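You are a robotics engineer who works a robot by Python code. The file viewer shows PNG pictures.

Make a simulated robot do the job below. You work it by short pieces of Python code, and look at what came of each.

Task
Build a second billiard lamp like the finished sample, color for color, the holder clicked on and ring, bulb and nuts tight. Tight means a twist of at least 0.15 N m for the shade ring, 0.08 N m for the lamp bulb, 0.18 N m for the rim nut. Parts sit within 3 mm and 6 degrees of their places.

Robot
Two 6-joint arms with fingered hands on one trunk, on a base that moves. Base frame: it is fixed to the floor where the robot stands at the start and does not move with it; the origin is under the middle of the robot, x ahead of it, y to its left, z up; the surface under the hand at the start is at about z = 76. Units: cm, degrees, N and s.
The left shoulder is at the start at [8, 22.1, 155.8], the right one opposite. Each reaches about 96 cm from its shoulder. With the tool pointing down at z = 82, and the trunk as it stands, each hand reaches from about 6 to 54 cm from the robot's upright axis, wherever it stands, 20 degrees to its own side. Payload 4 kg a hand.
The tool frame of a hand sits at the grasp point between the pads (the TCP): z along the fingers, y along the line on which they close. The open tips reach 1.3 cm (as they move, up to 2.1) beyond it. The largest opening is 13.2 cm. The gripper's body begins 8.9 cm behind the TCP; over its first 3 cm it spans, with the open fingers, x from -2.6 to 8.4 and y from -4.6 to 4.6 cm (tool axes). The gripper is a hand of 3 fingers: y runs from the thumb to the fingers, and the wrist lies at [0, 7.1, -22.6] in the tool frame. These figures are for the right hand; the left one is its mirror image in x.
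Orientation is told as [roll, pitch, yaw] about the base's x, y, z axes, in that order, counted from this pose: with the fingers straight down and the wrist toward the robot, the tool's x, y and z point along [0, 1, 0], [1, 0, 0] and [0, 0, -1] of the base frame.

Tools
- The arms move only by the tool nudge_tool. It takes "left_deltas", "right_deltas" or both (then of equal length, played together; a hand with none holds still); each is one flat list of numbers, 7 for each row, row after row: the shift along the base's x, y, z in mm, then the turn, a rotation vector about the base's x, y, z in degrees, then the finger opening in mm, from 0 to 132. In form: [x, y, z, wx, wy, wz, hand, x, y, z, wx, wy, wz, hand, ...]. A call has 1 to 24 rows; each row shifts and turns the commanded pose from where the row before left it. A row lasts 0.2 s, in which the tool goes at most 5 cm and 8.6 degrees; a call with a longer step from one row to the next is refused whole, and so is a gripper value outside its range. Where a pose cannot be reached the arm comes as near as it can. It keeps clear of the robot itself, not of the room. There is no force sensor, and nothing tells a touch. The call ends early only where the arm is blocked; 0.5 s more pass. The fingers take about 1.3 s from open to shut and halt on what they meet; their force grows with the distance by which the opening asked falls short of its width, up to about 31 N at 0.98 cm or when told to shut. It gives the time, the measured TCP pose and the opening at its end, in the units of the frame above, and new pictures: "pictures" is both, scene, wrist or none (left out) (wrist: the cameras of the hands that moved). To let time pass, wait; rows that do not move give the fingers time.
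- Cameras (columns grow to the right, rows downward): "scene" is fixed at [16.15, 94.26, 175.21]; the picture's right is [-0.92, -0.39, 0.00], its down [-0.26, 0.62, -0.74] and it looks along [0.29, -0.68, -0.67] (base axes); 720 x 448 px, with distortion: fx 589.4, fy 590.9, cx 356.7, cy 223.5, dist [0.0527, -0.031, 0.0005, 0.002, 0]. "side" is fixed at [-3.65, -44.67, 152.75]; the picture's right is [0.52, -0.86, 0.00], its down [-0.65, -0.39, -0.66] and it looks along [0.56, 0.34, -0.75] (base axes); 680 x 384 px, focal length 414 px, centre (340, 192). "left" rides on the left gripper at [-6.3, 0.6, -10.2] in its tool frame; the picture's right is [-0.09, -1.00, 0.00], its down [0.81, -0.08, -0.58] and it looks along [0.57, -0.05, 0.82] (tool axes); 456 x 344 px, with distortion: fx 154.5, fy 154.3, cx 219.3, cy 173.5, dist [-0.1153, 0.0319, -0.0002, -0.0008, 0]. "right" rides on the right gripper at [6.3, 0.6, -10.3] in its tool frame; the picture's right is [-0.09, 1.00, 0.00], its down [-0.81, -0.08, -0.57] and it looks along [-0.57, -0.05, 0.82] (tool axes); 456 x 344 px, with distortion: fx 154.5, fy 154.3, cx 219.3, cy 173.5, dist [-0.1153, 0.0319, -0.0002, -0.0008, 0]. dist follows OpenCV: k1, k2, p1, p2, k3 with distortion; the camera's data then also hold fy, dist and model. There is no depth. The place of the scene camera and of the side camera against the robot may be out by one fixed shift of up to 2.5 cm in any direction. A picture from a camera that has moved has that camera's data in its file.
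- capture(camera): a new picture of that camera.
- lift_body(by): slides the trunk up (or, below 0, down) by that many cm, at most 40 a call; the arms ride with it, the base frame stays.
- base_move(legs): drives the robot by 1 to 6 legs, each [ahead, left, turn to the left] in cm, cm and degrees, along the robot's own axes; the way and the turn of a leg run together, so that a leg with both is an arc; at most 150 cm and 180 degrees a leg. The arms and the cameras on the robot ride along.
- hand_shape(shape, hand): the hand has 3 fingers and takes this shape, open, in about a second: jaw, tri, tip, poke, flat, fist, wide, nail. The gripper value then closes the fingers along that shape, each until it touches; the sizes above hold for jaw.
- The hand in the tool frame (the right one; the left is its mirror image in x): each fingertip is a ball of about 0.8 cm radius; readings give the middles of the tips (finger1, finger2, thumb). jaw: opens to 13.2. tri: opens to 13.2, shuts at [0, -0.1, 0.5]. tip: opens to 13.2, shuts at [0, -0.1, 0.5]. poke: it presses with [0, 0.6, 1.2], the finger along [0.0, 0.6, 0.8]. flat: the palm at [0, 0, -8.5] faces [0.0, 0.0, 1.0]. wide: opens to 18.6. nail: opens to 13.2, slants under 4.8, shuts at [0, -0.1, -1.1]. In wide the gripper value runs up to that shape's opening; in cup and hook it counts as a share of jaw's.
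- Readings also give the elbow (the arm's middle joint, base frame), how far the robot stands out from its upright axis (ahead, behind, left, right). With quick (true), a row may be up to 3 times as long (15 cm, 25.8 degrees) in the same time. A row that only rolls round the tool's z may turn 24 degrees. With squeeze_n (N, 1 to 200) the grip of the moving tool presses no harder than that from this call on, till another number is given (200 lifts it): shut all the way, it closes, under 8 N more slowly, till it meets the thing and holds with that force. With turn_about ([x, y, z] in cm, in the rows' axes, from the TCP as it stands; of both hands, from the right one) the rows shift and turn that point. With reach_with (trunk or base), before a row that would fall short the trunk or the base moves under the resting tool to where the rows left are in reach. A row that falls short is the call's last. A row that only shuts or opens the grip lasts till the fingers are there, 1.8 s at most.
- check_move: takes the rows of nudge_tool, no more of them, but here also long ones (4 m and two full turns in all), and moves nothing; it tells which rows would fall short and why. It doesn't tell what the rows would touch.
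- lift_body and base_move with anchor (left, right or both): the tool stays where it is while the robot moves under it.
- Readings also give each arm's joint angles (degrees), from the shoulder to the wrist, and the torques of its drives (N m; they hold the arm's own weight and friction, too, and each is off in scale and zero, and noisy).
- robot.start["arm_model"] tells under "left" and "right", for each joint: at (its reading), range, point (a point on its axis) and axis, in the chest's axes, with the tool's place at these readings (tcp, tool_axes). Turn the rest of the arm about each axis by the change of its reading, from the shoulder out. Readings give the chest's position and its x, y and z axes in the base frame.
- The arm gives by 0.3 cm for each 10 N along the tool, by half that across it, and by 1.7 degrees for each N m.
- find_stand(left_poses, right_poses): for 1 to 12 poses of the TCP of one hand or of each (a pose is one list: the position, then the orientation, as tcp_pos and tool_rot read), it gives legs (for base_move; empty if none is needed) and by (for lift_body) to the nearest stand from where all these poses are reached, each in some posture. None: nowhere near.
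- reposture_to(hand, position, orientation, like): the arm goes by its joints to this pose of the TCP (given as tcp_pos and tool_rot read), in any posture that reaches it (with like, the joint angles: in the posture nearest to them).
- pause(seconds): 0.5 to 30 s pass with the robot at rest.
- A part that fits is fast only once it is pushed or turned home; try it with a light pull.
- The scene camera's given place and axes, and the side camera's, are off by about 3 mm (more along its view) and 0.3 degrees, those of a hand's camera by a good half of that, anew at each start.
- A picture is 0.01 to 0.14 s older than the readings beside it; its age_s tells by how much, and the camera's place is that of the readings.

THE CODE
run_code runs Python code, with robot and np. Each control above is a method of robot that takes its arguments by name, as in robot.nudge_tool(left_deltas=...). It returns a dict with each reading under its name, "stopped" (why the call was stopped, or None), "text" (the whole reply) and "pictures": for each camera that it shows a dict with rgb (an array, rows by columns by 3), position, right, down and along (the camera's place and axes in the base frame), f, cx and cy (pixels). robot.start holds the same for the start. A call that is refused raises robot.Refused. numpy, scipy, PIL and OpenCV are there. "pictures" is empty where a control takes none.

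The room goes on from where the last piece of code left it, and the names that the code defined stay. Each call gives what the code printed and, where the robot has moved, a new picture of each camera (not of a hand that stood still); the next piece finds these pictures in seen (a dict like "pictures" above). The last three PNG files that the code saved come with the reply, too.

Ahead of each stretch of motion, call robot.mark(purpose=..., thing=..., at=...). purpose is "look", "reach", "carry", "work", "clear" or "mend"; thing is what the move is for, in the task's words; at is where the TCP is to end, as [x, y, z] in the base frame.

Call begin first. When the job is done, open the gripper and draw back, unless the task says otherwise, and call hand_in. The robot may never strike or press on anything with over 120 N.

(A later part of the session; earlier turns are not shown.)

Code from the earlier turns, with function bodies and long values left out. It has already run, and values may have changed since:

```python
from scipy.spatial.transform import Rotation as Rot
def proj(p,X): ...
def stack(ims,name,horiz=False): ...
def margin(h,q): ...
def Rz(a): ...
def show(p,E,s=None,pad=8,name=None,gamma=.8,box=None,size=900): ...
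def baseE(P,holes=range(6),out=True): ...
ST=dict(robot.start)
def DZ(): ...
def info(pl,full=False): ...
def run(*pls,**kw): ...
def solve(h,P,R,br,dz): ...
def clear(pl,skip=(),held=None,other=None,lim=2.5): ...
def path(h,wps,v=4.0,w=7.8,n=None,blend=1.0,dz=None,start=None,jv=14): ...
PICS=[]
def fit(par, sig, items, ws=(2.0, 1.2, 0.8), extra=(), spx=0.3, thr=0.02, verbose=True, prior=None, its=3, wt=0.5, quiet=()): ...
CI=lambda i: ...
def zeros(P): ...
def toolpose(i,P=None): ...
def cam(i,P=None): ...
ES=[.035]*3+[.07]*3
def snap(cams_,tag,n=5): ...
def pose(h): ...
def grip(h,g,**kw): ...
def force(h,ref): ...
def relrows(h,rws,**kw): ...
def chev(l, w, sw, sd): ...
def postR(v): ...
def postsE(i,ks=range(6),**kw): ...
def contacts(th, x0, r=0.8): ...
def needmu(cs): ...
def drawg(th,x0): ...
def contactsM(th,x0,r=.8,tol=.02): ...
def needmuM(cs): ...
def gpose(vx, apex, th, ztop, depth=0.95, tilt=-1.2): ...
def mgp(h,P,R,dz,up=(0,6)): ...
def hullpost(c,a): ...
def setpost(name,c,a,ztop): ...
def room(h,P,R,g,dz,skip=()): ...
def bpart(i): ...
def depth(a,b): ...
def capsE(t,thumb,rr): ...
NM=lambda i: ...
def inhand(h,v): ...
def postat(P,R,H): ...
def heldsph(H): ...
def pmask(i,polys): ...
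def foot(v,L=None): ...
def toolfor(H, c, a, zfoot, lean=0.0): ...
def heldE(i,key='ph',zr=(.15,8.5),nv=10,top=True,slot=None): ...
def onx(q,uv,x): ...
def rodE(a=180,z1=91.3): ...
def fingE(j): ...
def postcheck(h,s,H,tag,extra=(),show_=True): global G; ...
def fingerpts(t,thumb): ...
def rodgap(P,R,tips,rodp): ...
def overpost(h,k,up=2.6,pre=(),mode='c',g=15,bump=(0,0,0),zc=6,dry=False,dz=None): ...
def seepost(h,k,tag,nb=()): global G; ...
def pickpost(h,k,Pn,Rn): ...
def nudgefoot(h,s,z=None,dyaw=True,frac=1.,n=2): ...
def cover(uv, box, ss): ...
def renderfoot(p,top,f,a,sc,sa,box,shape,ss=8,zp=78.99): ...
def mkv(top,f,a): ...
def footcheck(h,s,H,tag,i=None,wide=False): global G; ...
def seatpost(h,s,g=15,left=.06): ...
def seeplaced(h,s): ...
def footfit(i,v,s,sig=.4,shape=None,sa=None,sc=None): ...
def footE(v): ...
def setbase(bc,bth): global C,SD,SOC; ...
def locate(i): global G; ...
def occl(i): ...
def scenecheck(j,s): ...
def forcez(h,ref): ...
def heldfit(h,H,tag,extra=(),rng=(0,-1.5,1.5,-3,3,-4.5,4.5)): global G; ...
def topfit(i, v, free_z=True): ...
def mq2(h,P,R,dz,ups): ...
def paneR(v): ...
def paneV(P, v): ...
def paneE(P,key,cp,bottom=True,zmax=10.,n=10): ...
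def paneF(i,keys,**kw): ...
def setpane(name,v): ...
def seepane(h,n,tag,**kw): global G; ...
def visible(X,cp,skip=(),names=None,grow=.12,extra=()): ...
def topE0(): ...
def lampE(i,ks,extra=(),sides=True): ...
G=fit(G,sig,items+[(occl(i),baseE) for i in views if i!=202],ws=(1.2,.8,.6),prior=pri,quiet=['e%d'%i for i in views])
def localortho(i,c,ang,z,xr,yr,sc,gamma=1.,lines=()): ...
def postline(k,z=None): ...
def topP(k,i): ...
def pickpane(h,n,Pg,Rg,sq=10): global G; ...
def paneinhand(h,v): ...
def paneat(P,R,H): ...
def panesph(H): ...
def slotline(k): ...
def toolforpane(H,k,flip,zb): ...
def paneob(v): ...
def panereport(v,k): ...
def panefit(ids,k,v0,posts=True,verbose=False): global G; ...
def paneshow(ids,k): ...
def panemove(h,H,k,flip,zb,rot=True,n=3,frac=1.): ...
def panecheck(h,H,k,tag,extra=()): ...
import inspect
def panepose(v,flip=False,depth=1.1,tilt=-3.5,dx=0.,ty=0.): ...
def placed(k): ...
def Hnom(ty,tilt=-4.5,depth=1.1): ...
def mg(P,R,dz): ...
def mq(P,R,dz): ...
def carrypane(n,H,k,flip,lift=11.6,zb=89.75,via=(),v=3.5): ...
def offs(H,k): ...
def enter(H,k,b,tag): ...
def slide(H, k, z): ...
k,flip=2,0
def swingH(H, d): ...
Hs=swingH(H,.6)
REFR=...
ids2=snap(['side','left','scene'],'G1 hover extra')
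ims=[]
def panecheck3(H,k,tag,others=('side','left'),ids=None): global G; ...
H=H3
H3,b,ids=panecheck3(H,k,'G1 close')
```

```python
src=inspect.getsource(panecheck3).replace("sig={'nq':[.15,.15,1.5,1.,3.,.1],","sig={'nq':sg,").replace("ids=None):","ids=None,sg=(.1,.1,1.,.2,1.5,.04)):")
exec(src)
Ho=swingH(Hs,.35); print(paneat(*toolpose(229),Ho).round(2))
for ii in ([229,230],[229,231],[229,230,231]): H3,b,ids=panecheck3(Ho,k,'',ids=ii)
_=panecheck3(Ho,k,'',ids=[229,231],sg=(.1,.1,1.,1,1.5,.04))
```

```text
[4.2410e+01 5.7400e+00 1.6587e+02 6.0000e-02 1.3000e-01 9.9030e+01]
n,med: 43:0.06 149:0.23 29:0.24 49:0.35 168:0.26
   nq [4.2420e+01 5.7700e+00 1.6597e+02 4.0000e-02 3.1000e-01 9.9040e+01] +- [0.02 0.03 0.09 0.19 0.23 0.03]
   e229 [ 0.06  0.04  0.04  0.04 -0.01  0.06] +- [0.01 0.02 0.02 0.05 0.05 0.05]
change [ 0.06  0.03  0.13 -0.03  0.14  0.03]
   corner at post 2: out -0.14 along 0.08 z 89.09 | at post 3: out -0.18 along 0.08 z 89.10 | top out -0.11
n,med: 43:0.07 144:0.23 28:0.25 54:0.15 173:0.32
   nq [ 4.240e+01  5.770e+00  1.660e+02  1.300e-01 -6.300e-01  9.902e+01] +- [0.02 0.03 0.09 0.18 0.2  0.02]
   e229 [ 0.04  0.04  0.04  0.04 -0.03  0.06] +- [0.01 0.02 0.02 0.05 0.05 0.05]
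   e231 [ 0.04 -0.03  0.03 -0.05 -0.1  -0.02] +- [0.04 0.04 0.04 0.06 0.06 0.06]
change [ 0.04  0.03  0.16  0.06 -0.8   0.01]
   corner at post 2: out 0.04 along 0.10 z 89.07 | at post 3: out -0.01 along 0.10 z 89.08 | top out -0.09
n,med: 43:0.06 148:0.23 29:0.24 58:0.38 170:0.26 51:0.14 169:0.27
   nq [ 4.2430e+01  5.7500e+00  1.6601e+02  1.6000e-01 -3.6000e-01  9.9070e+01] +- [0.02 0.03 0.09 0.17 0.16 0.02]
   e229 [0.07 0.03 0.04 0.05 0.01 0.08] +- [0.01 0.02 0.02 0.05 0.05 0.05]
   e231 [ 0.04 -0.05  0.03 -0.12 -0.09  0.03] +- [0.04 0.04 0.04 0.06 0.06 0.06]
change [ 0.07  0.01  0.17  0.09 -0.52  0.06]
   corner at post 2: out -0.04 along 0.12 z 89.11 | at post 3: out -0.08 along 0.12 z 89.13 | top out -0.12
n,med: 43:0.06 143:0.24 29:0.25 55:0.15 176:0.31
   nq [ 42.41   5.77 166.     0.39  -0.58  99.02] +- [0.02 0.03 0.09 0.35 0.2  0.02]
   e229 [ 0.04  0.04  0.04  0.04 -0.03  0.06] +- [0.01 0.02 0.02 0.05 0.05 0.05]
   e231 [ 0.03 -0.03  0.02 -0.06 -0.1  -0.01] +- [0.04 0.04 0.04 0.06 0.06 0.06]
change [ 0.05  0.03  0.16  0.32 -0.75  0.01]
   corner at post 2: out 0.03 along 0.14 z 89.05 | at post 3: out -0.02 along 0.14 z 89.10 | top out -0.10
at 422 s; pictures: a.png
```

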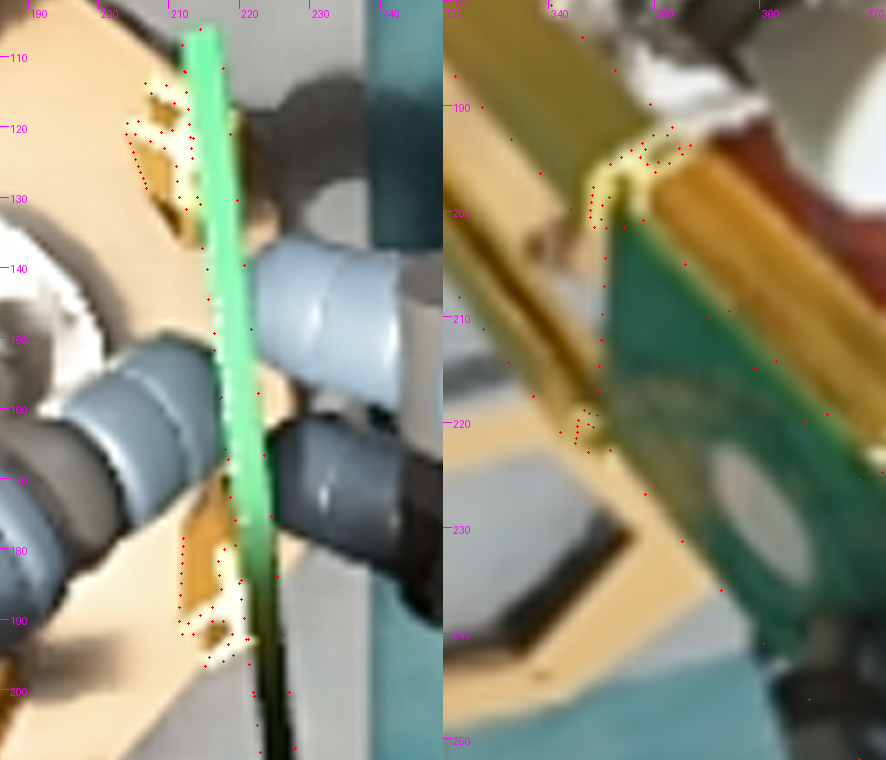

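```python
H,b,ids=panecheck3(swingH(Hs,-.4),k,'',ids=[229,230,231])
d=Rz(slotline(k)[1])@[.15,-1.0,0]
relrows('right',[[d[0],d[1],0,0,0,0,0],[0,0,0,0,0,0,0],[0,0,-2,0,0,0,0],[0,0,-3,0,0,0,0]]); print(force('right',REFR))
H2,b2,ids=panecheck3(H,k,'G1 4 mm in',sg=(.1,.1,1.,.5,1.5,.2))
```

```text
n,med: 43:0.06 149:0.22 28:0.25 58:0.37 170:0.26 53:0.15 171:0.26
   nq [ 4.2430e+01  5.7400e+00  1.6602e+02  1.6000e-01 -4.1000e-01  9.9070e+01] +- [0.02 0.03 0.09 0.17 0.16 0.02]
   e229 [0.07 0.03 0.03 0.06 0.02 0.08] +- [0.01 0.02 0.02 0.05 0.05 0.05]
   e231 [ 0.04 -0.05  0.03 -0.12 -0.08  0.03] +- [0.04 0.04 0.04 0.06 0.06 0.06]
change [0.05 0.   0.18 0.09 0.17 0.06]
   corner at post 2: out -0.03 along 0.13 z 89.11 | at post 3: out -0.08 along 0.13 z 89.13 | top out -0.12
F [-0.5 -0.9  0.6] M [ 0.13 -0.03  0.06] dtq [-0.14  0.81 -0.63  0.01  0.09  0.07]
pics [(232, 'right'), (233, 'side'), (234, 'left')]
n,med: 44:0.09 127:0.18 31:0.26 65:0.28 169:0.23 58:0.13 168:0.22
   nq [ 42.46   5.81 165.96   0.32  -0.35  98.72] +- [0.02 0.03 0.09 0.25 0.14 0.02]
   e232 [ 0.05  0.04  0.03  0.12 -0.02  0.06] +- [0.01 0.02 0.02 0.05 0.05 0.05]
   e234 [ 0.05 -0.04  0.07 -0.18  0.02  0.06] +- [0.04 0.04 0.04 0.06 0.06 0.06]
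change [ 0.03 -0.    0.02  0.14  0.05  0.02]
   corner at post 2: out -0.05 along 0.08 z 88.75 | at post 3: out -0.09 along 0.08 z 88.80 | top out -0.13
at 423 s; pictures: scene, right, side, a.png
```

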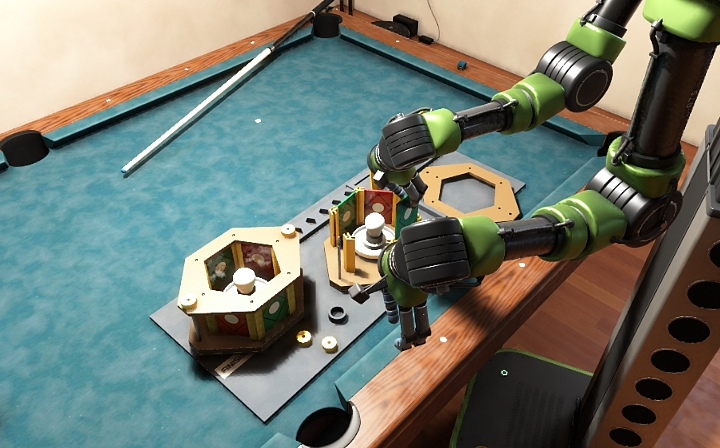

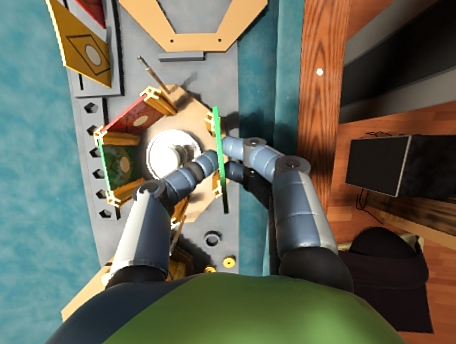

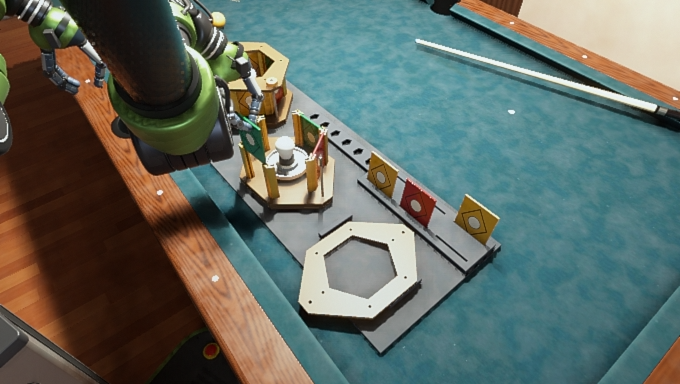

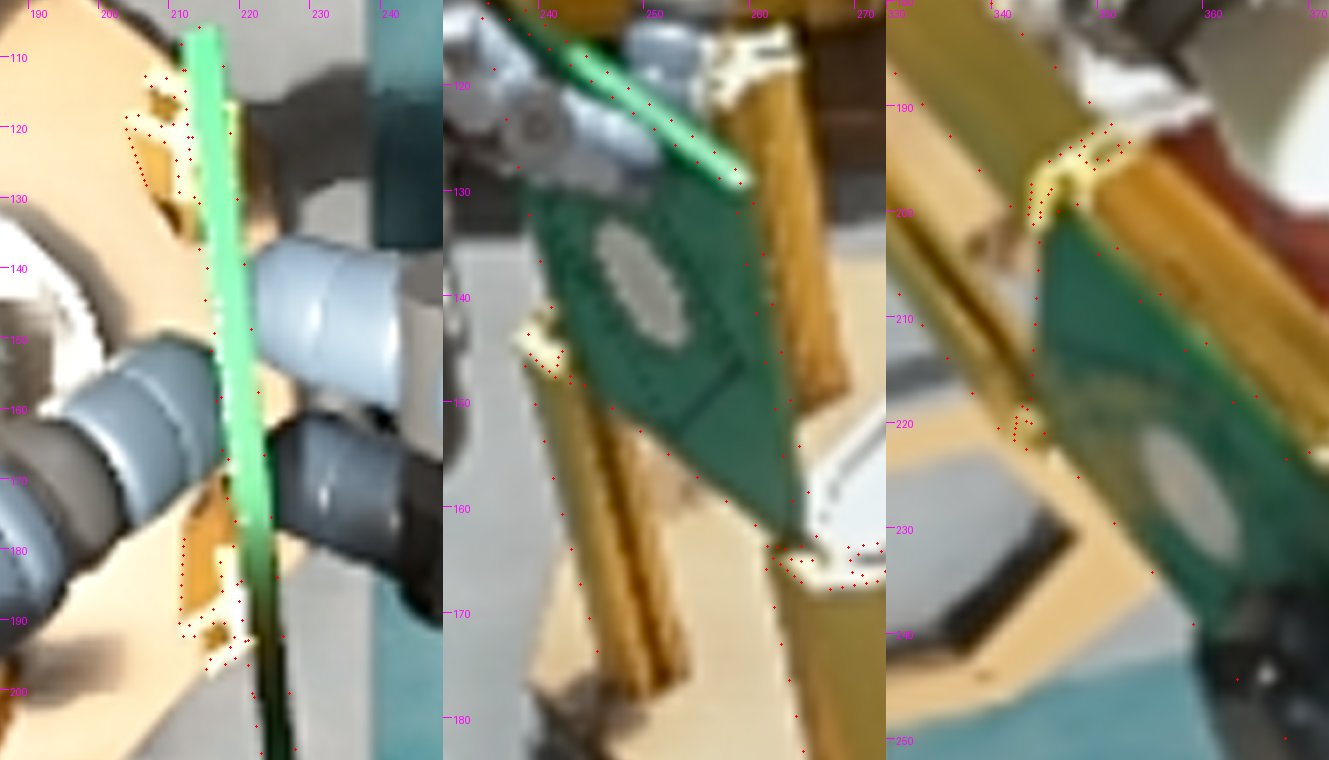

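```python
d=Rz(slotline(k)[1])@[.8,-.4,0]
relrows('right',[[d[0],d[1],-2,0,0,0,0],[0,0,-3,0,0,0,0]]); print(force('right',REFR)); z=paneat(*pose('right'),H)[5]-G['nh']; print(z)
if forcez('right',REFR)<3 and z<88.45: print(slide(H,k,z-.03))
```

```text
F [-0.3 -0.5  1.6] M [ 0.1  -0.01  0.05] dtq [-0.1  -0.05 -0.84  0.09  0.08  0.09]
88.12895851030633
F [-0.  -0.8  1.2] M [0.18 0.1  0.05] dtq [-0.44  0.2  -0.83 -0.01  0.07  0.11]
F [-0.2 -0.7  0.7] M [ 0.19 -0.03  0.17] dtq [-0.05  1.35 -1.51  0.03 -0.09  0.11] [ 42.38   5.95 165.95   0.32  -0.28  89.29]
F [-0.8 -3.4  7.3] M [ 0.26 -0.08  0.07] dtq [-1.    0.41 -2.77  0.79  0.89  0.46] [ 42.41   6.05 165.95   0.32  -0.28  89.02]
True
at 427 s; pictures: scene, right, side
```

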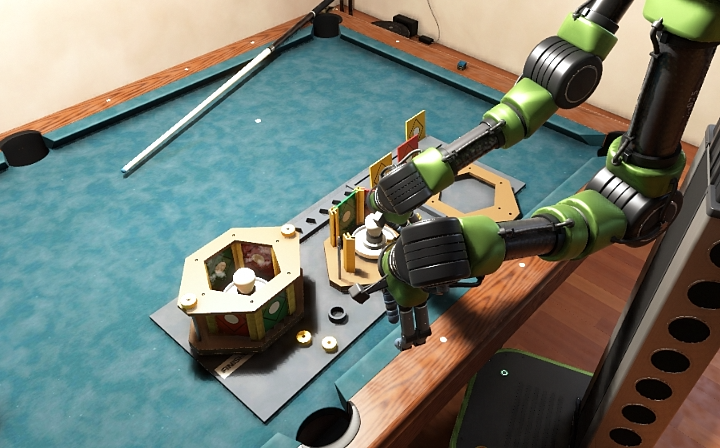

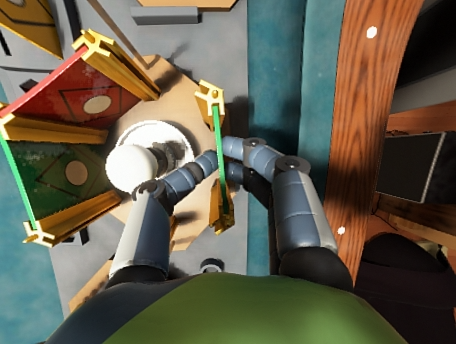

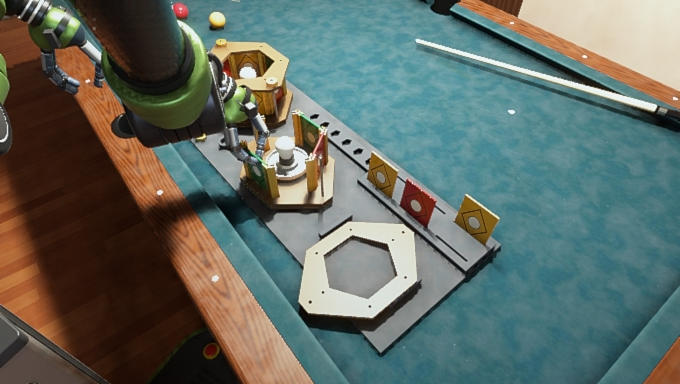

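```python
setpane('w2',placed(2))
Pg,Rg=panepose(G['nR1'],ty=0); up=paneR(G['nR1'])@[0,0,1.]
P,R=pose('right')
pl=path('right',[(P+[0,0,4.5],R,20,'c',2.),(Pg+up*3.0,Rg,20,'c',None,[1.5,0,4.2])],v=4,start=(P,R,np.array(ST['right_joint angles']),20)); info(pl); clear(pl)
Hn=Hnom(0,tilt=-4.2); Pt,Rt=toolforpane(Hn,1,0,89.65); q0=solve('right',Pg,Rg,0,DZ())
wps=[(Pg+up*2.,Rg,0,'c',1.6),(Pg+up*12.6,Rz(-5)@Rg,0,'c',3.5),(Pt+[.5,-2,1.9],Rz(14)@Rt,0,'c',4,[2,0,2]),(Pt+[0,0,.7],Rt,0,'c',2),(Pt,Rt,0,'c',1.)]
pl2=path('right',wps,start=(Pg,Rg,q0,0)); info(pl2,True); clear(pl2,held=panesph(Hn),skip=('R1',))
print(mq(*toolforpane(Hn,1,0,79),DZ()))
```

```text
right 14 rows; max step 40.4 mm 2.8 deg min margin 6 max dq 8 end q [   8.   10.    0.   75.   -7.  -55. -166.] max tilt 26
  clear right {'bulb2': (1.4, 'finger', 0), 's2': (1.6, 'finger', 0), 's3': (1.8, 'finger', 1), 'w2': (0.6, 'finger', 0), 'rodR': (2.4, 'finger', 8), 'R1': (1.6, 'finger', 14)}
right 19 rows; max step 40.3 mm 6.3 deg min margin 5 max dq 8 end q [ -45.   27.    0.   65.  -32. -109.  -66.] max tilt 10
   [ 53.9 -28.9  86. ] [  0. -10. 161.] 0 [   8.   10.    0.   69.   -7.  -50. -165.]
   [ 54.  -28.9  86.4] [  0. -10. 161.] 0 [   8.   10.    0.   70.   -7.  -51. -166.]
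   [ 54.1 -29.   87.9] [  0. -10. 161.] 0 [   8.   10.    0.   73.   -7.  -53. -166.]
   [ 54.4 -29.1  90.5] [ -0. -10. 160.] 0 [   8.    9.    0.   78.   -7.  -58. -165.]
   [ 54.8 -29.2  93.9] [  0. -10. 158.] 0 [   8.    9.    0.   83.   -8.  -64. -164.]
   [ 55.1 -28.9  97. ] [  0. -10. 156.] 0 [   7.   10.    0.   88.   -9.  -69. -162.]
   [ 55.3 -26.8  99.1] [  0. -10. 154.] 0 [   4.   10.    0.   91.  -12.  -73. -157.]
   [ 55.3 -23.1 100. ] [  0.  -9. 150.] 0 [  -1.   10.    0.   93.  -16.  -76. -149.]
   [ 55.1 -19.2 100.7] [  0.  -9. 146.] 0 [  -7.   10.    0.   94.  -20.  -80. -141.]
   [ 54.7 -15.3 101.2] [  0.  -8. 143.] 0 [ -12.   10.    0.   94.  -24.  -83. -133.]
   [ 54.2 -11.5 101.6] [  0.  -7. 139.] 0 [ -17.   11.    0.   93.  -28.  -87. -125.]
   [ 53.5  -7.6 101.8] [  0.  -7. 135.] 0 [ -23.   13.    0.   92.  -31.  -91. -117.]
   [ 52.7  -3.8 101.8] [  0.  -6. 132.] 0 [ -28.   14.    0.   90.  -33.  -94. -110.]
   [5.170e+01 1.000e-01 1.017e+02] [  0.  -6. 128.] 0 [ -33.   16.    0.   87.  -35.  -98. -102.]
   [ 50.6   4.  101.5] [  0.  -5. 124.] 0 [ -37.   19.    0.   83.  -36. -101.  -94.]
   [ 49.4   7.6 101.1] [  0.  -5. 120.] 0 [ -42.   22.    0.   78.  -36. -104.  -86.]
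   [ 48.6  10.  100.5] [  0.  -4. 115.] 0 [ -44.   24.    0.   73.  -35. -107.  -78.]
   [48.3 11.1 99.8] [ -0.  -4. 108.] 0 [ -45.   26.    0.   68.  -34. -109.  -71.]
   [48.2 11.6 99.2] [  0.  -4. 105.] 0 [ -45.   27.    0.   66.  -33. -110.  -67.]
   [48.2 11.6 99. ] [  0.  -4. 105.] 0 [ -45.   27.    0.   65.  -32. -109.  -66.]
  clear right {'tray': (-0.1, 'held', 0), 'prack': (-1.2, 'held', 0), 'Y1': (2.5, 'held', 5), 's2': (0.5, 'held', 19), 's2pin': (0.3, 'held', 19), 's1': (0.5, 'held', 19), 's1pin': (0.3, 'held', 19), 'w2': (1.2, 'held', 19)}
(26, 35)
at 427 s; pictures: none, as the robot has not moved
```

```python
robot.mark(purpose='clear',thing='green pane',at=[42.6,6.0,92.5])
grip('right',20)
robot.mark(purpose='reach',thing='red pane',at=[float(x) for x in Pg])
P,R=pose('right')
pl=path('right',[(P+[0,0,4.8],R,20,'c',2.),(Pg+up*3.0,Rg,20,'c',None,[1.5,0,4.2])],v=4)
if run(pl): Pg,Rg=seepane('right','R1','R1 hover'); print(ST['right_joint angles'])
```

```text
right width 2.08 tips [[1.27, 1.82, 0.57], [-1.14, 1.64, 0.45], [-0.07, -1.86, 0.38]] tcp [42.57, 5.96, 88.03] [25.4, -4.1, 164.6]
  right at [ 54.32 -29.22  89.  ] [-0.1, -10.0, 160.8] err [ 0.09 -0.2  -0.02] [ 0.1 -0.  -0.2] w 2.13
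pics [(235, 'right')]
n,med: 47:0.20
   nR1 [ 5.3890e+01 -2.8860e+01  1.6132e+02  1.0000e-02 -6.5400e+00  8.6700e+01] +- [0.01 0.03 0.18 0.1  0.22 0.04]
to go (tool) [-0.09 -0.07  2.97] [-0.1  0.1  0.6]
[8.0, 9.7, 0.0, 74.5, -6.8, -54.8, -166.2]
at 433 s; pictures: scene, right, side, a.png
```

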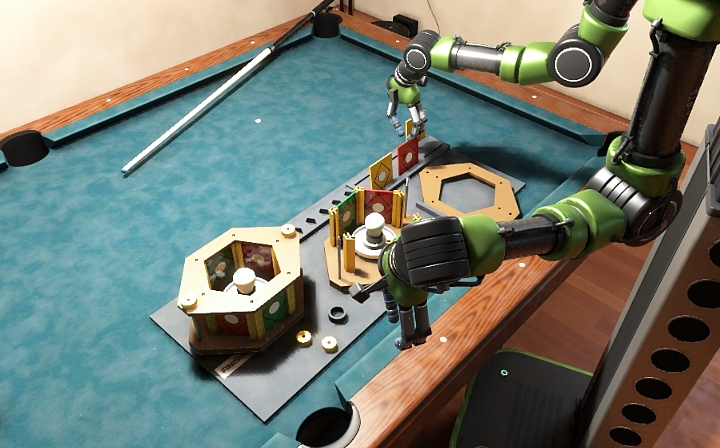

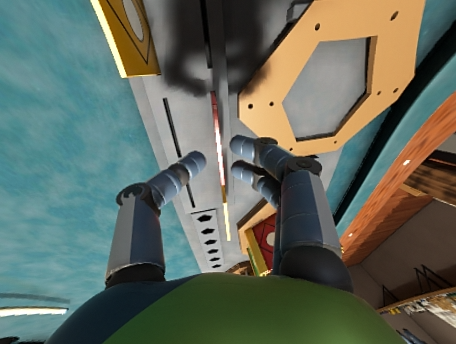

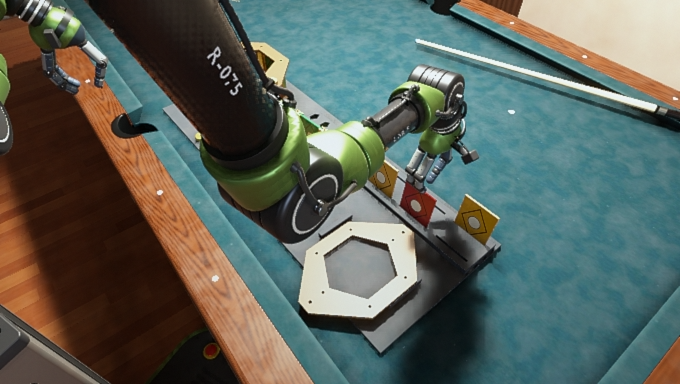

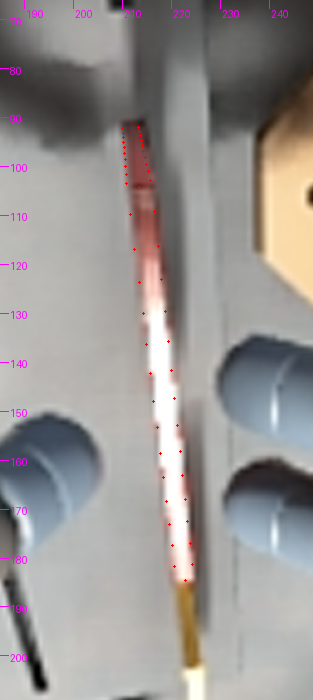

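```python
H=pickpane('right','R1',Pg,Rg); cur=np.degrees(np.arctan2(H[1][1,2],-H[1][2,2])); print(H[0].round(2),cur)
k,flip=1,0
Hs=swingH(H,4.2-cur); print(np.degrees(np.arctan2(Hs[1][1,2],-Hs[1][2,2])))
P,R=pose('right'); up=paneR(G['nR1'])@[0,0,1.]; Pt,Rt=toolforpane(Hs,k,flip,89.6)
wps=[(P+up*2.,R,0,'c',1.6),(P+up*12.6,Rz(-5)@R,0,'c',3.5),(Pt+[.5,-2,2.1],Rz(14)@Rt,0,'c',4,[2,0,2]),(Pt+[0,0,.9],Rt,0,'c',2),(Pt,Rt,0,'c',1.)]
pl=path('right',wps); info(pl); clear(pl,held=panesph(H))
if abs(H[0][0])<.3 and abs(H[0][2]+.72)<.3 and np.nanmin([margin('right',q) for q in pl['q']])>2.5:
    robot.mark(purpose='carry',thing='red pane',at=[float(x) for x in toolforpane(Hs,k,flip,79)[0]])
    if run(pl,squeeze_n=10):
        REFR=dict(ST); H,b,ids=panecheck('right',Hs,k,'R1 hover over slots')
```

```text
right at [ 53.92 -28.83  86.05] [0.0, -10.1, 161.3] err [-0.02  0.05  0.01] [ 0.   0.1 -0. ] w 2.13
  right width 0.16 tips [[1.17, 0.83, 0.49], [-1.26, 0.78, 0.51], [-0.06, -0.78, 0.38]] tcp [53.91, -28.82, 86.03] [0.0, -10.1, 161.3]
pics [(236, 'right')]
n,med: 37:0.13
   nR1 [ 53.89 -28.86 161.02  -0.    -6.76  86.7 ] +- [0.01 0.02 0.16 0.1  0.18 0.03]
[ 0.13  0.12 -0.69] 3.294223273877277
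4.199997437569421
right 19 rows; max step 40.8 mm 6.1 deg min margin 6 max dq 8 end q [ -45.   27.    0.   65.  -32. -109.  -66.] max tilt 10
  clear right {'tray': (-0.1, 'held', 0), 'prack': (-1.2, 'held', 0), 'Y1': (2.4, 'held', 5), 's2': (0.4, 'held', 19), 's2pin': (0.3, 'held', 18), 's1': (0.4, 'held', 19), 's1pin': (0.3, 'held', 19), 'w2': (1.2, 'held', 19)}
  right at [48.19 11.61 98.8 ] [0.3, -4.7, 105.5] err [-0.11 -0.05 -0.06] [0.4 0.4 0.3] w 0.03
pics [(237, 'right')]
pane [ 48.01  11.67 105.76   0.76  -0.23  99.56] change [-0.02 -0.03  0.38  0.41  0.35  0.03]
   corner at post 1: out 0.09 along 0.27 z 89.56 | at post 2: out -0.01 along 0.27 z 89.67 | top out -0.00
at 441 s; pictures: scene, right, side, b.png, a.png
```

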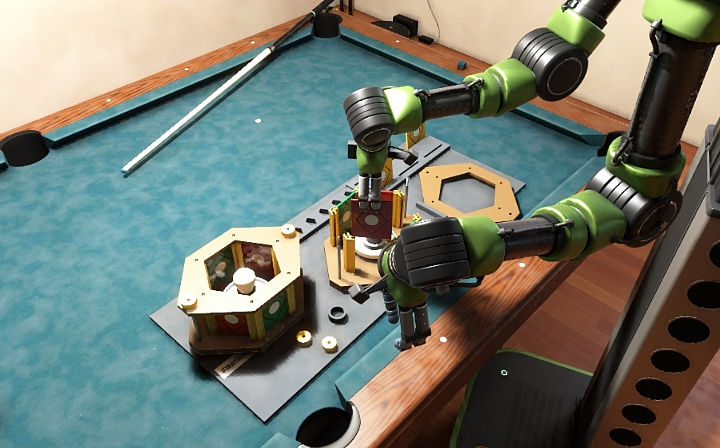

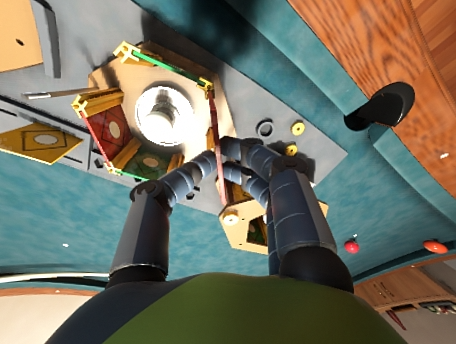

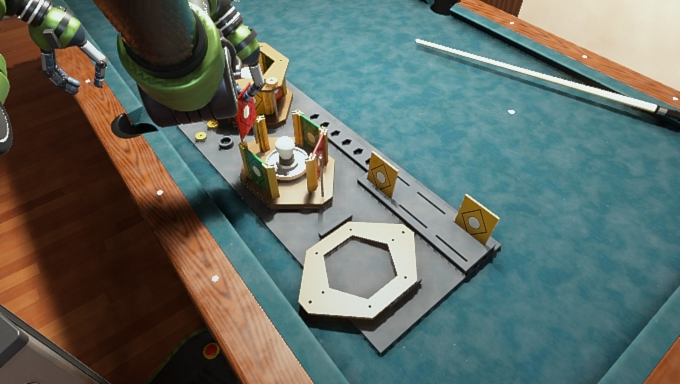

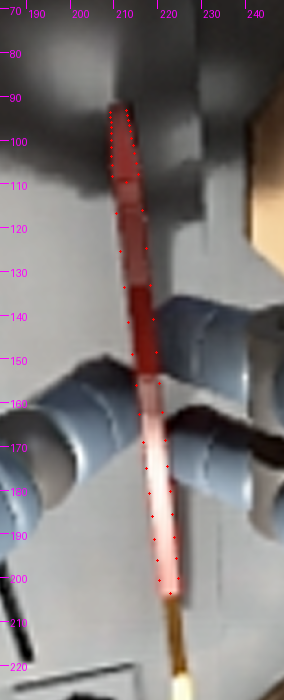

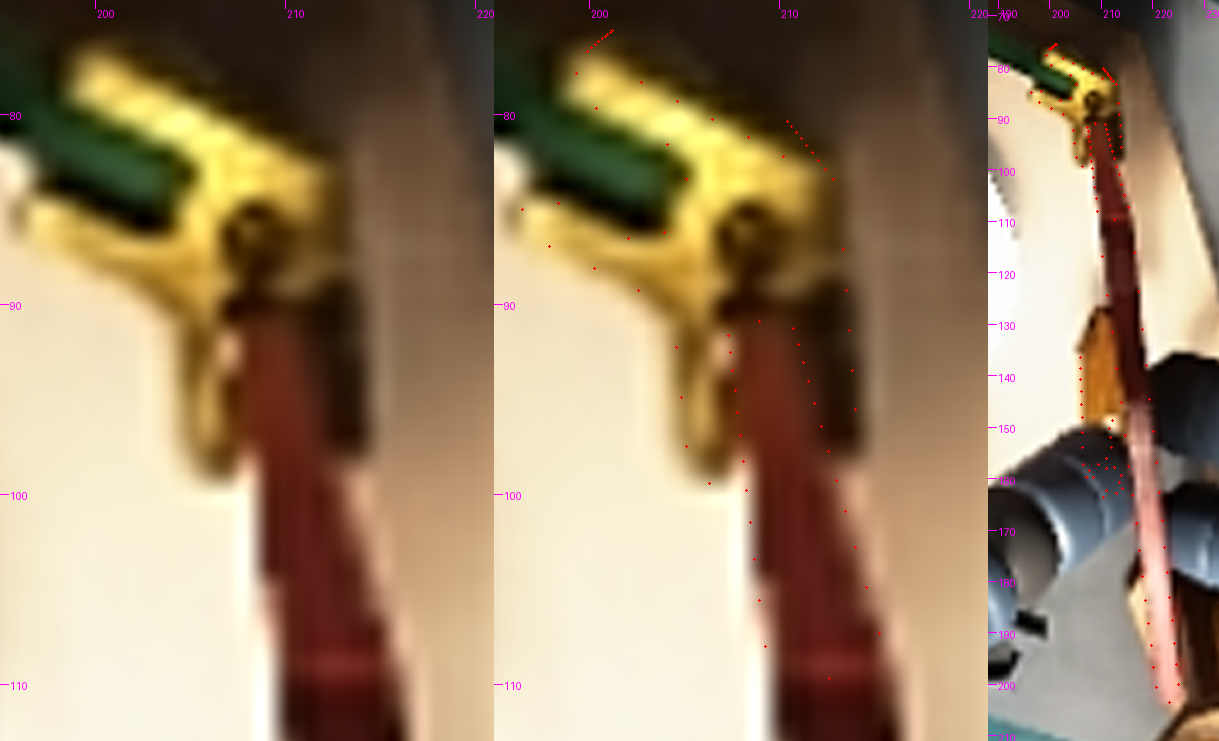

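```python
jj=snap(['scene','left'],'R1 hover extra')
H3,b,_=panecheck3(Hs,k,'',ids=[237]+jj,sg=(.1,.1,1.,.6,1.5,.05))
```

```text
pics [(238, 'scene'), (239, 'left')]
n,med: 40:0.08 148:0.23 29:0.22 60:0.21 136:0.26 40:0.18 130:0.23
   nq [ 48.    11.65 105.6    0.38   1.09  99.62] +- [0.02 0.02 0.15 0.18 0.3  0.02]
   e237 [-0.03  0.03 -0.01  0.07  0.06  0.08] +- [0.01 0.01 0.02 0.05 0.05 0.04]
   e239 [ 0.02 -0.03  0.01 -0.02 -0.04  0.05] +- [0.04 0.04 0.04 0.07 0.07 0.06]
change [-0.03 -0.05  0.22  0.03  1.67  0.08]
   corner at post 1: out -0.17 along 0.22 z 89.64 | at post 2: out -0.24 along 0.22 z 89.70 | top out -0.02
at 441 s; pictures: a.png
```

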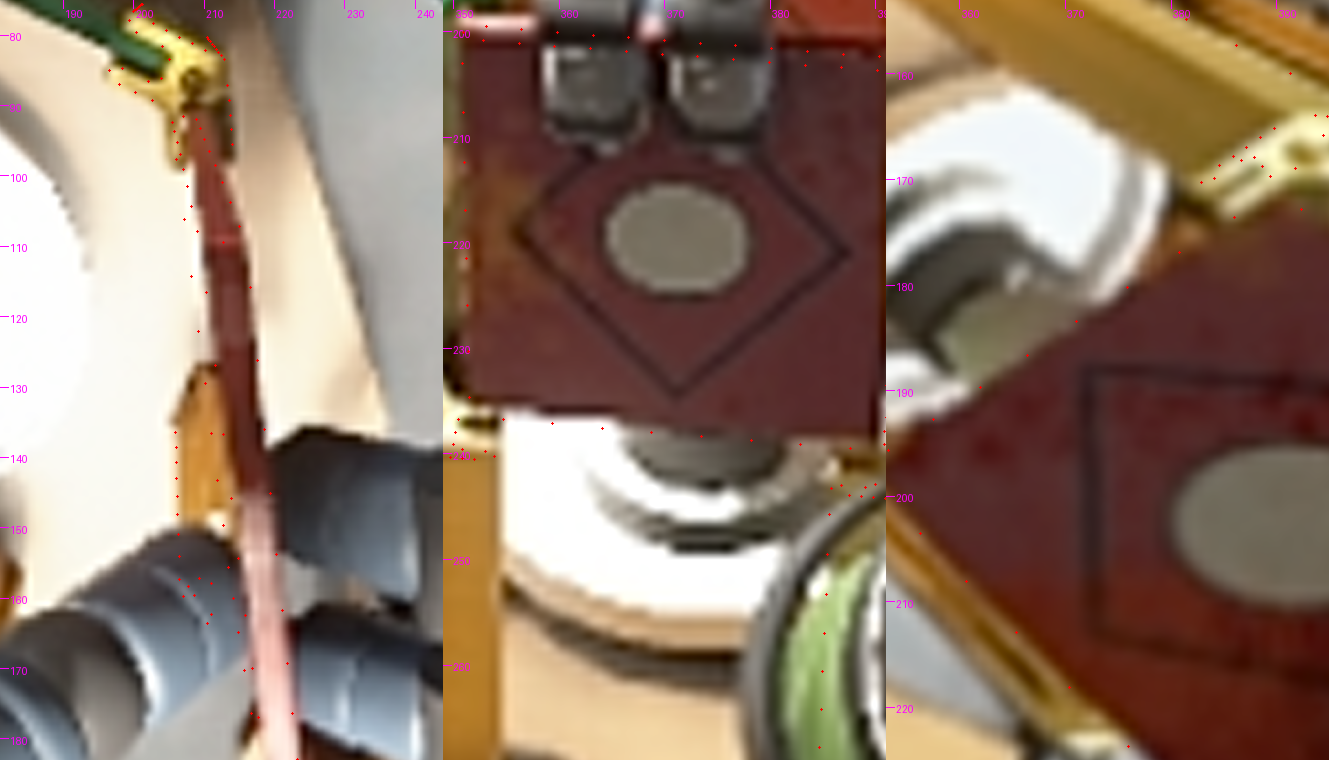

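```python
v=np.array([48.005,11.665,105.7,.45,-.23,99.58]); panereport(v,k); H=paneinhand('right',v)
panemove('right',H,k,flip,89.17,rot=False,n=2,frac=.95)
H,b,ids=panecheck('right',H,k,'R1 close')
```

```text
corner at post 1: out 0.08 along 0.22 z 89.60 | at post 2: out -0.01 along 0.22 z 89.66 | top out -0.01
shift [ 2.1  0.2 -4.6] [ 0.   -0.   -0.64]
pics [(240, 'right')]
pane [ 48.27  11.67 105.22   0.67   0.39  99.08] change [-0.    0.01  0.5   0.44  0.23  0.02]
   corner at post 1: out -0.13 along 0.00 z 89.08 | at post 2: out -0.15 along 0.00 z 89.18 | top out -0.07
at 442 s; pictures: scene, right, side, a.png
```

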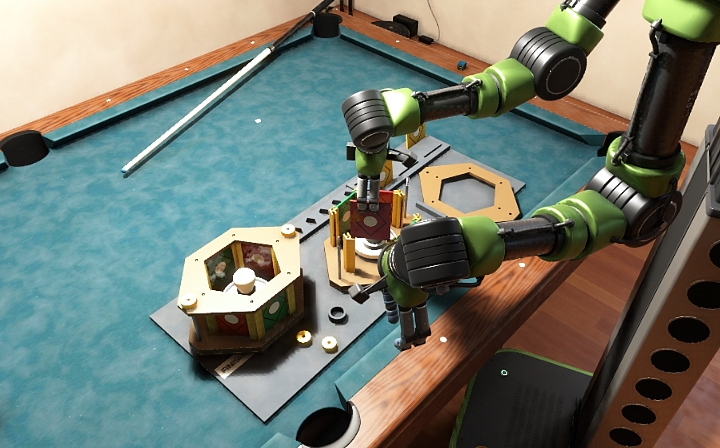

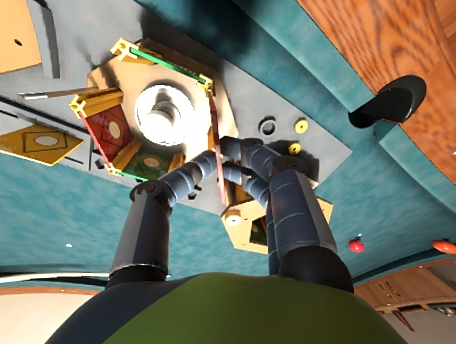

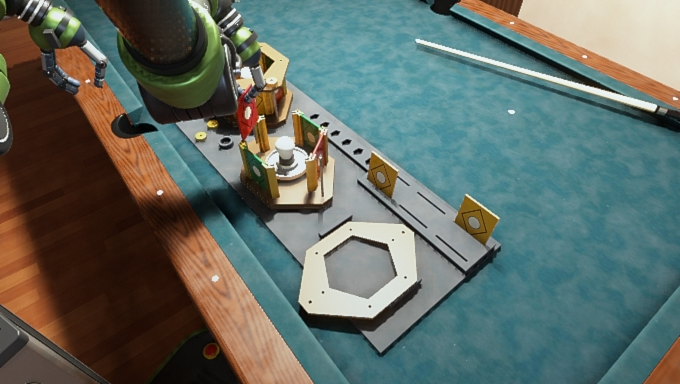

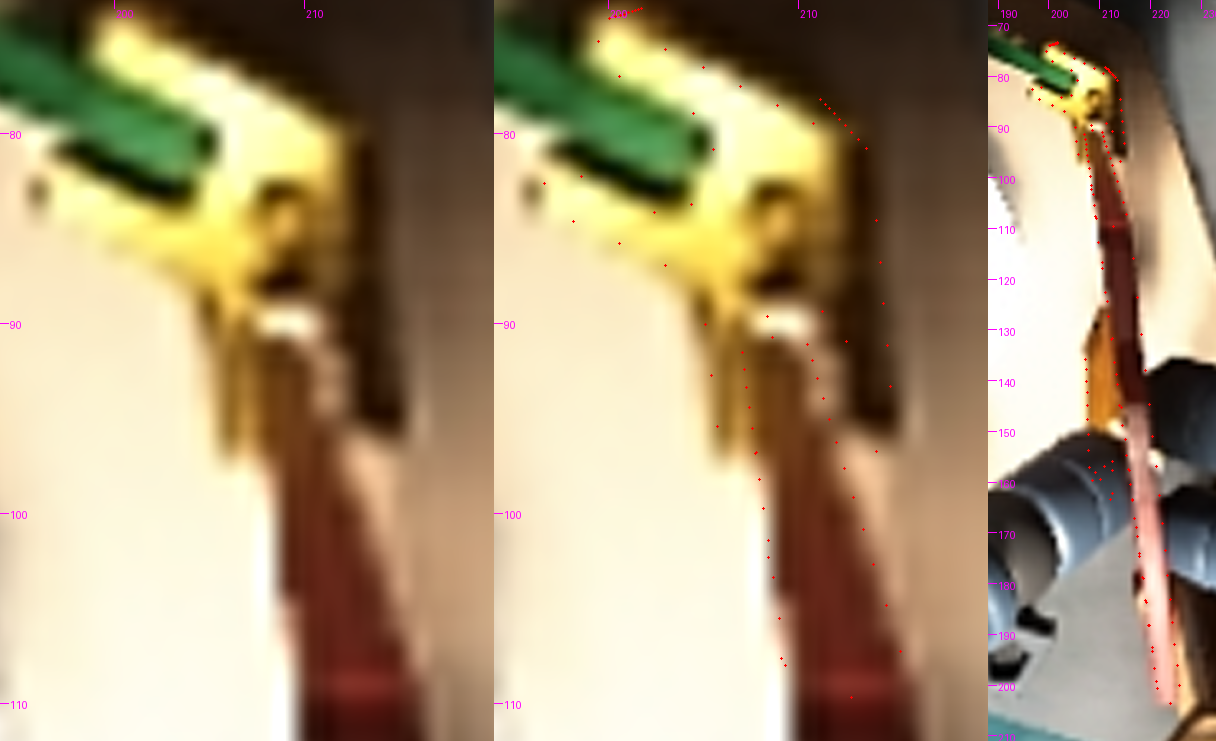

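```python
d=Rz(slotline(k)[1])@[1.15,.1,0]
relrows('right',[[d[0],d[1],0,0,0,0,0]])
H,b,ids=panecheck('right',H,k,'R1 close 2')
if abs(b[:,0]).max()<.075 and abs(b[:,1].mean())<.08:
    H2,b2,ids=enter(H,k,b,'R1 5 mm in')
    if forcez('right',REFR)<3 and b2[:,2].max()<88.8: print(slide(H,k,b2[:,2].mean()))
```

```text
pics [(241, 'right')]
pane [ 48.26  11.68 105.22   0.67   0.41  99.08] change [ 0.01 -0.02  0.09  0.06  0.01  0.01]
   corner at post 1: out -0.12 along 0.02 z 89.08 | at post 2: out -0.14 along 0.01 z 89.18 | top out -0.06
at 442 s; pictures: scene, side, a.png
```

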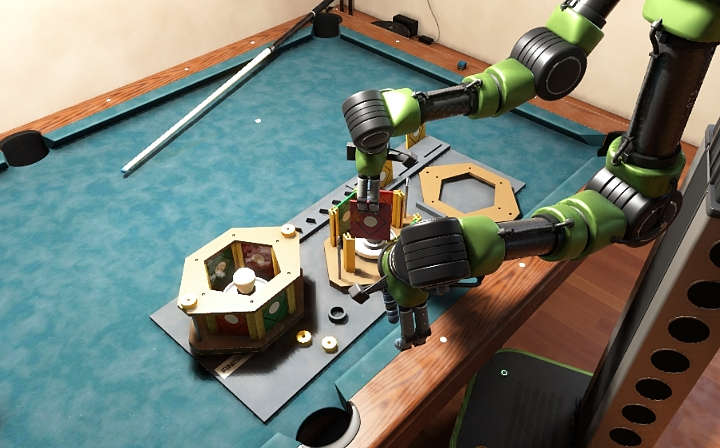

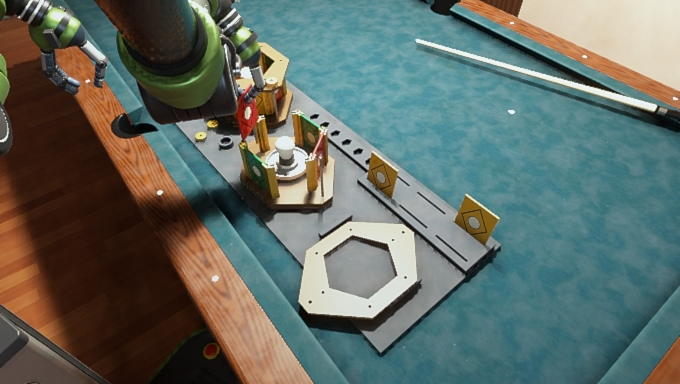

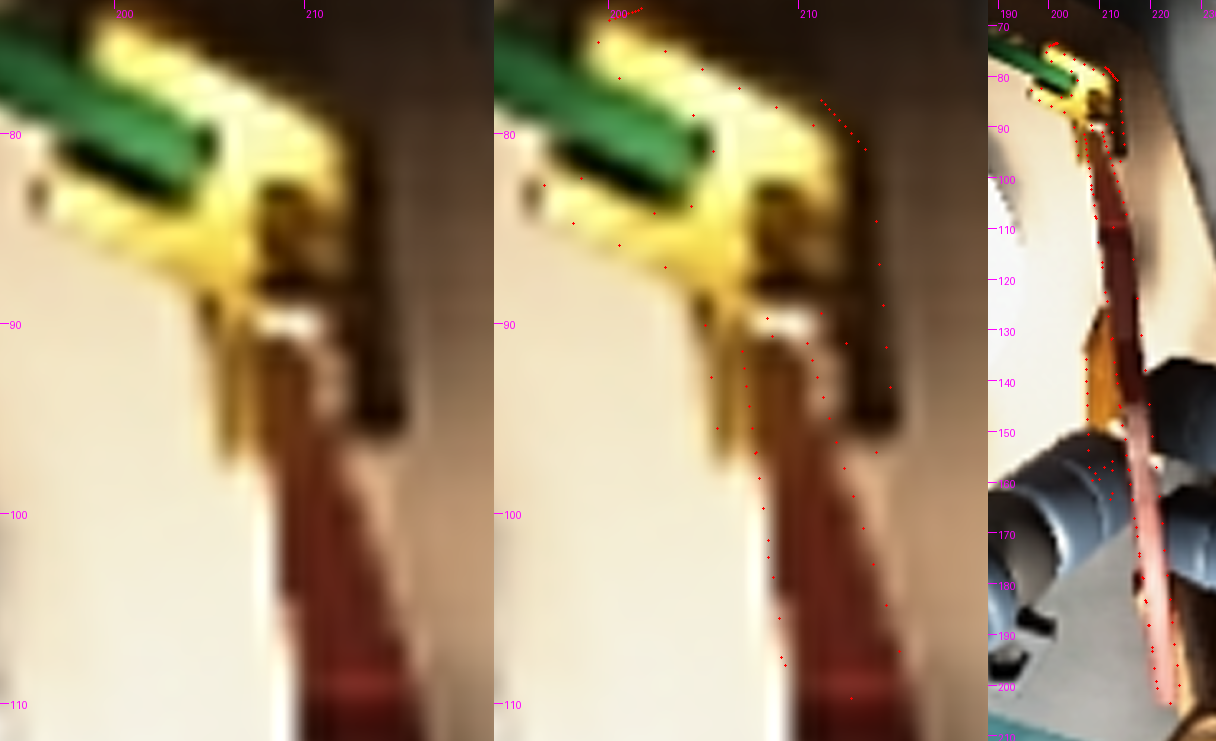

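```python
d=Rz(slotline(k)[1])@[1.05,0,0]
relrows('right',[[d[0],d[1],0,0,0,0,0]])
H,b,ids=panecheck('right',H,k,'R1 close 3')
if abs(b[:,0]).max()<.075 and abs(b[:,1].mean())<.08:
    H2,b2,ids=enter(H,k,b*[0,0,1],'R1 5 mm in')
    if forcez('right',REFR)<3 and b2[:,2].max()<88.8: print(slide(H,k,b2[:,2].mean()))
```

```text
pics [(242, 'right')]
pane [ 48.16  11.88 105.32   0.63   0.32  99.03] change [ 0.03 -0.03  0.17 -0.02 -0.18  0.02]
   corner at post 1: out 0.12 along 0.05 z 89.04 | at post 2: out 0.09 along 0.05 z 89.13 | top out 0.16
at 443 s; pictures: scene, side, a.png
```

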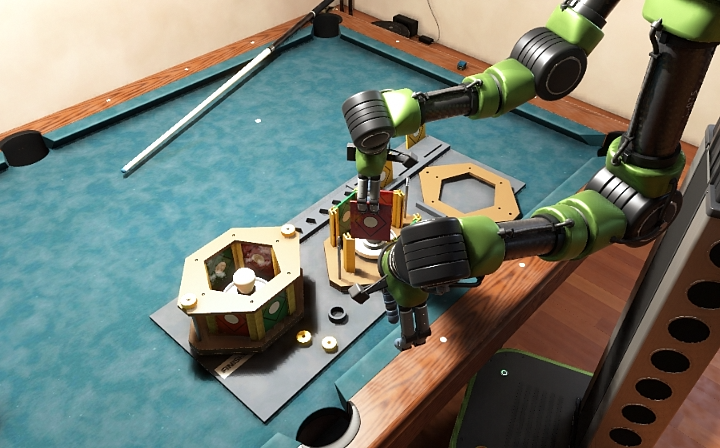

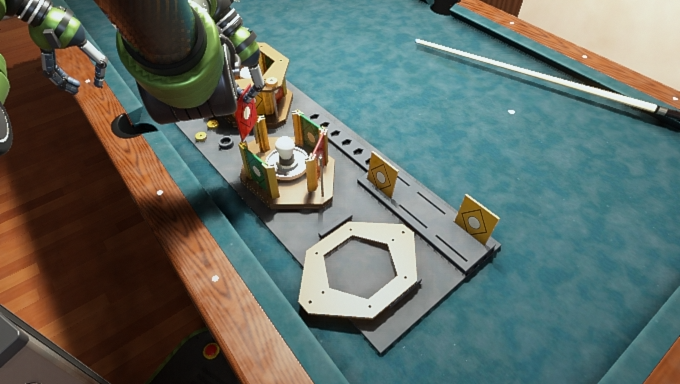

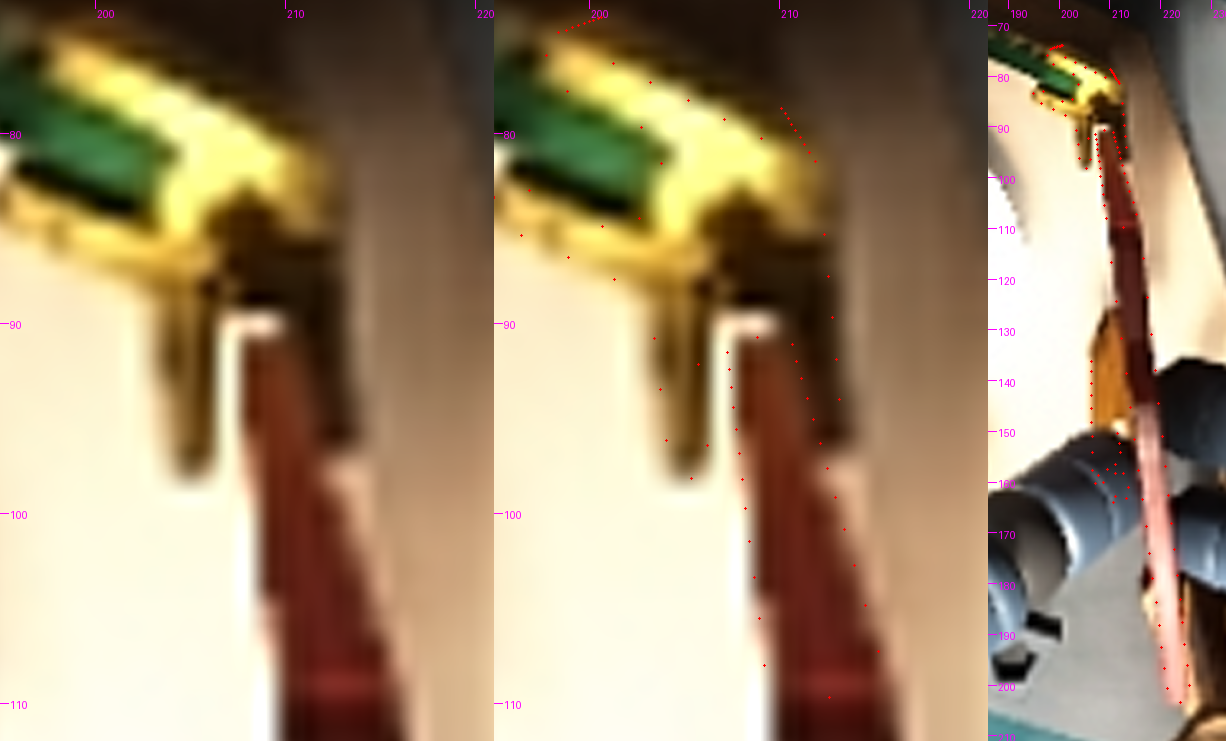

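```python
d=Rz(slotline(k)[1])@[-1.0,-.1,0]
relrows('right',[[d[0],d[1],0,0,0,0,0],[0,0,-1.5,0,0,0,0],[0,0,-2.5,0,0,0,0]]); print(force('right',REFR))
H2,b2,ids=panecheck('right',H,k,'R1 3 mm in')
```

```text
F [-0.6 -2.1  1.1] M [ 0.19 -0.03 -0.01] dtq [-0.8   1.09 -0.71  0.15  0.29  0.05]
pics [(243, 'right')]
pane [ 48.27  11.86 105.12   0.65   0.37  98.75] change [ 0.01 -0.02  0.01  0.08  0.17  0.02]
   corner at post 1: out 0.05 along -0.05 z 88.75 | at post 2: out 0.05 along -0.05 z 88.85 | top out 0.11
at 444 s; pictures: scene, right, side, a.png
```

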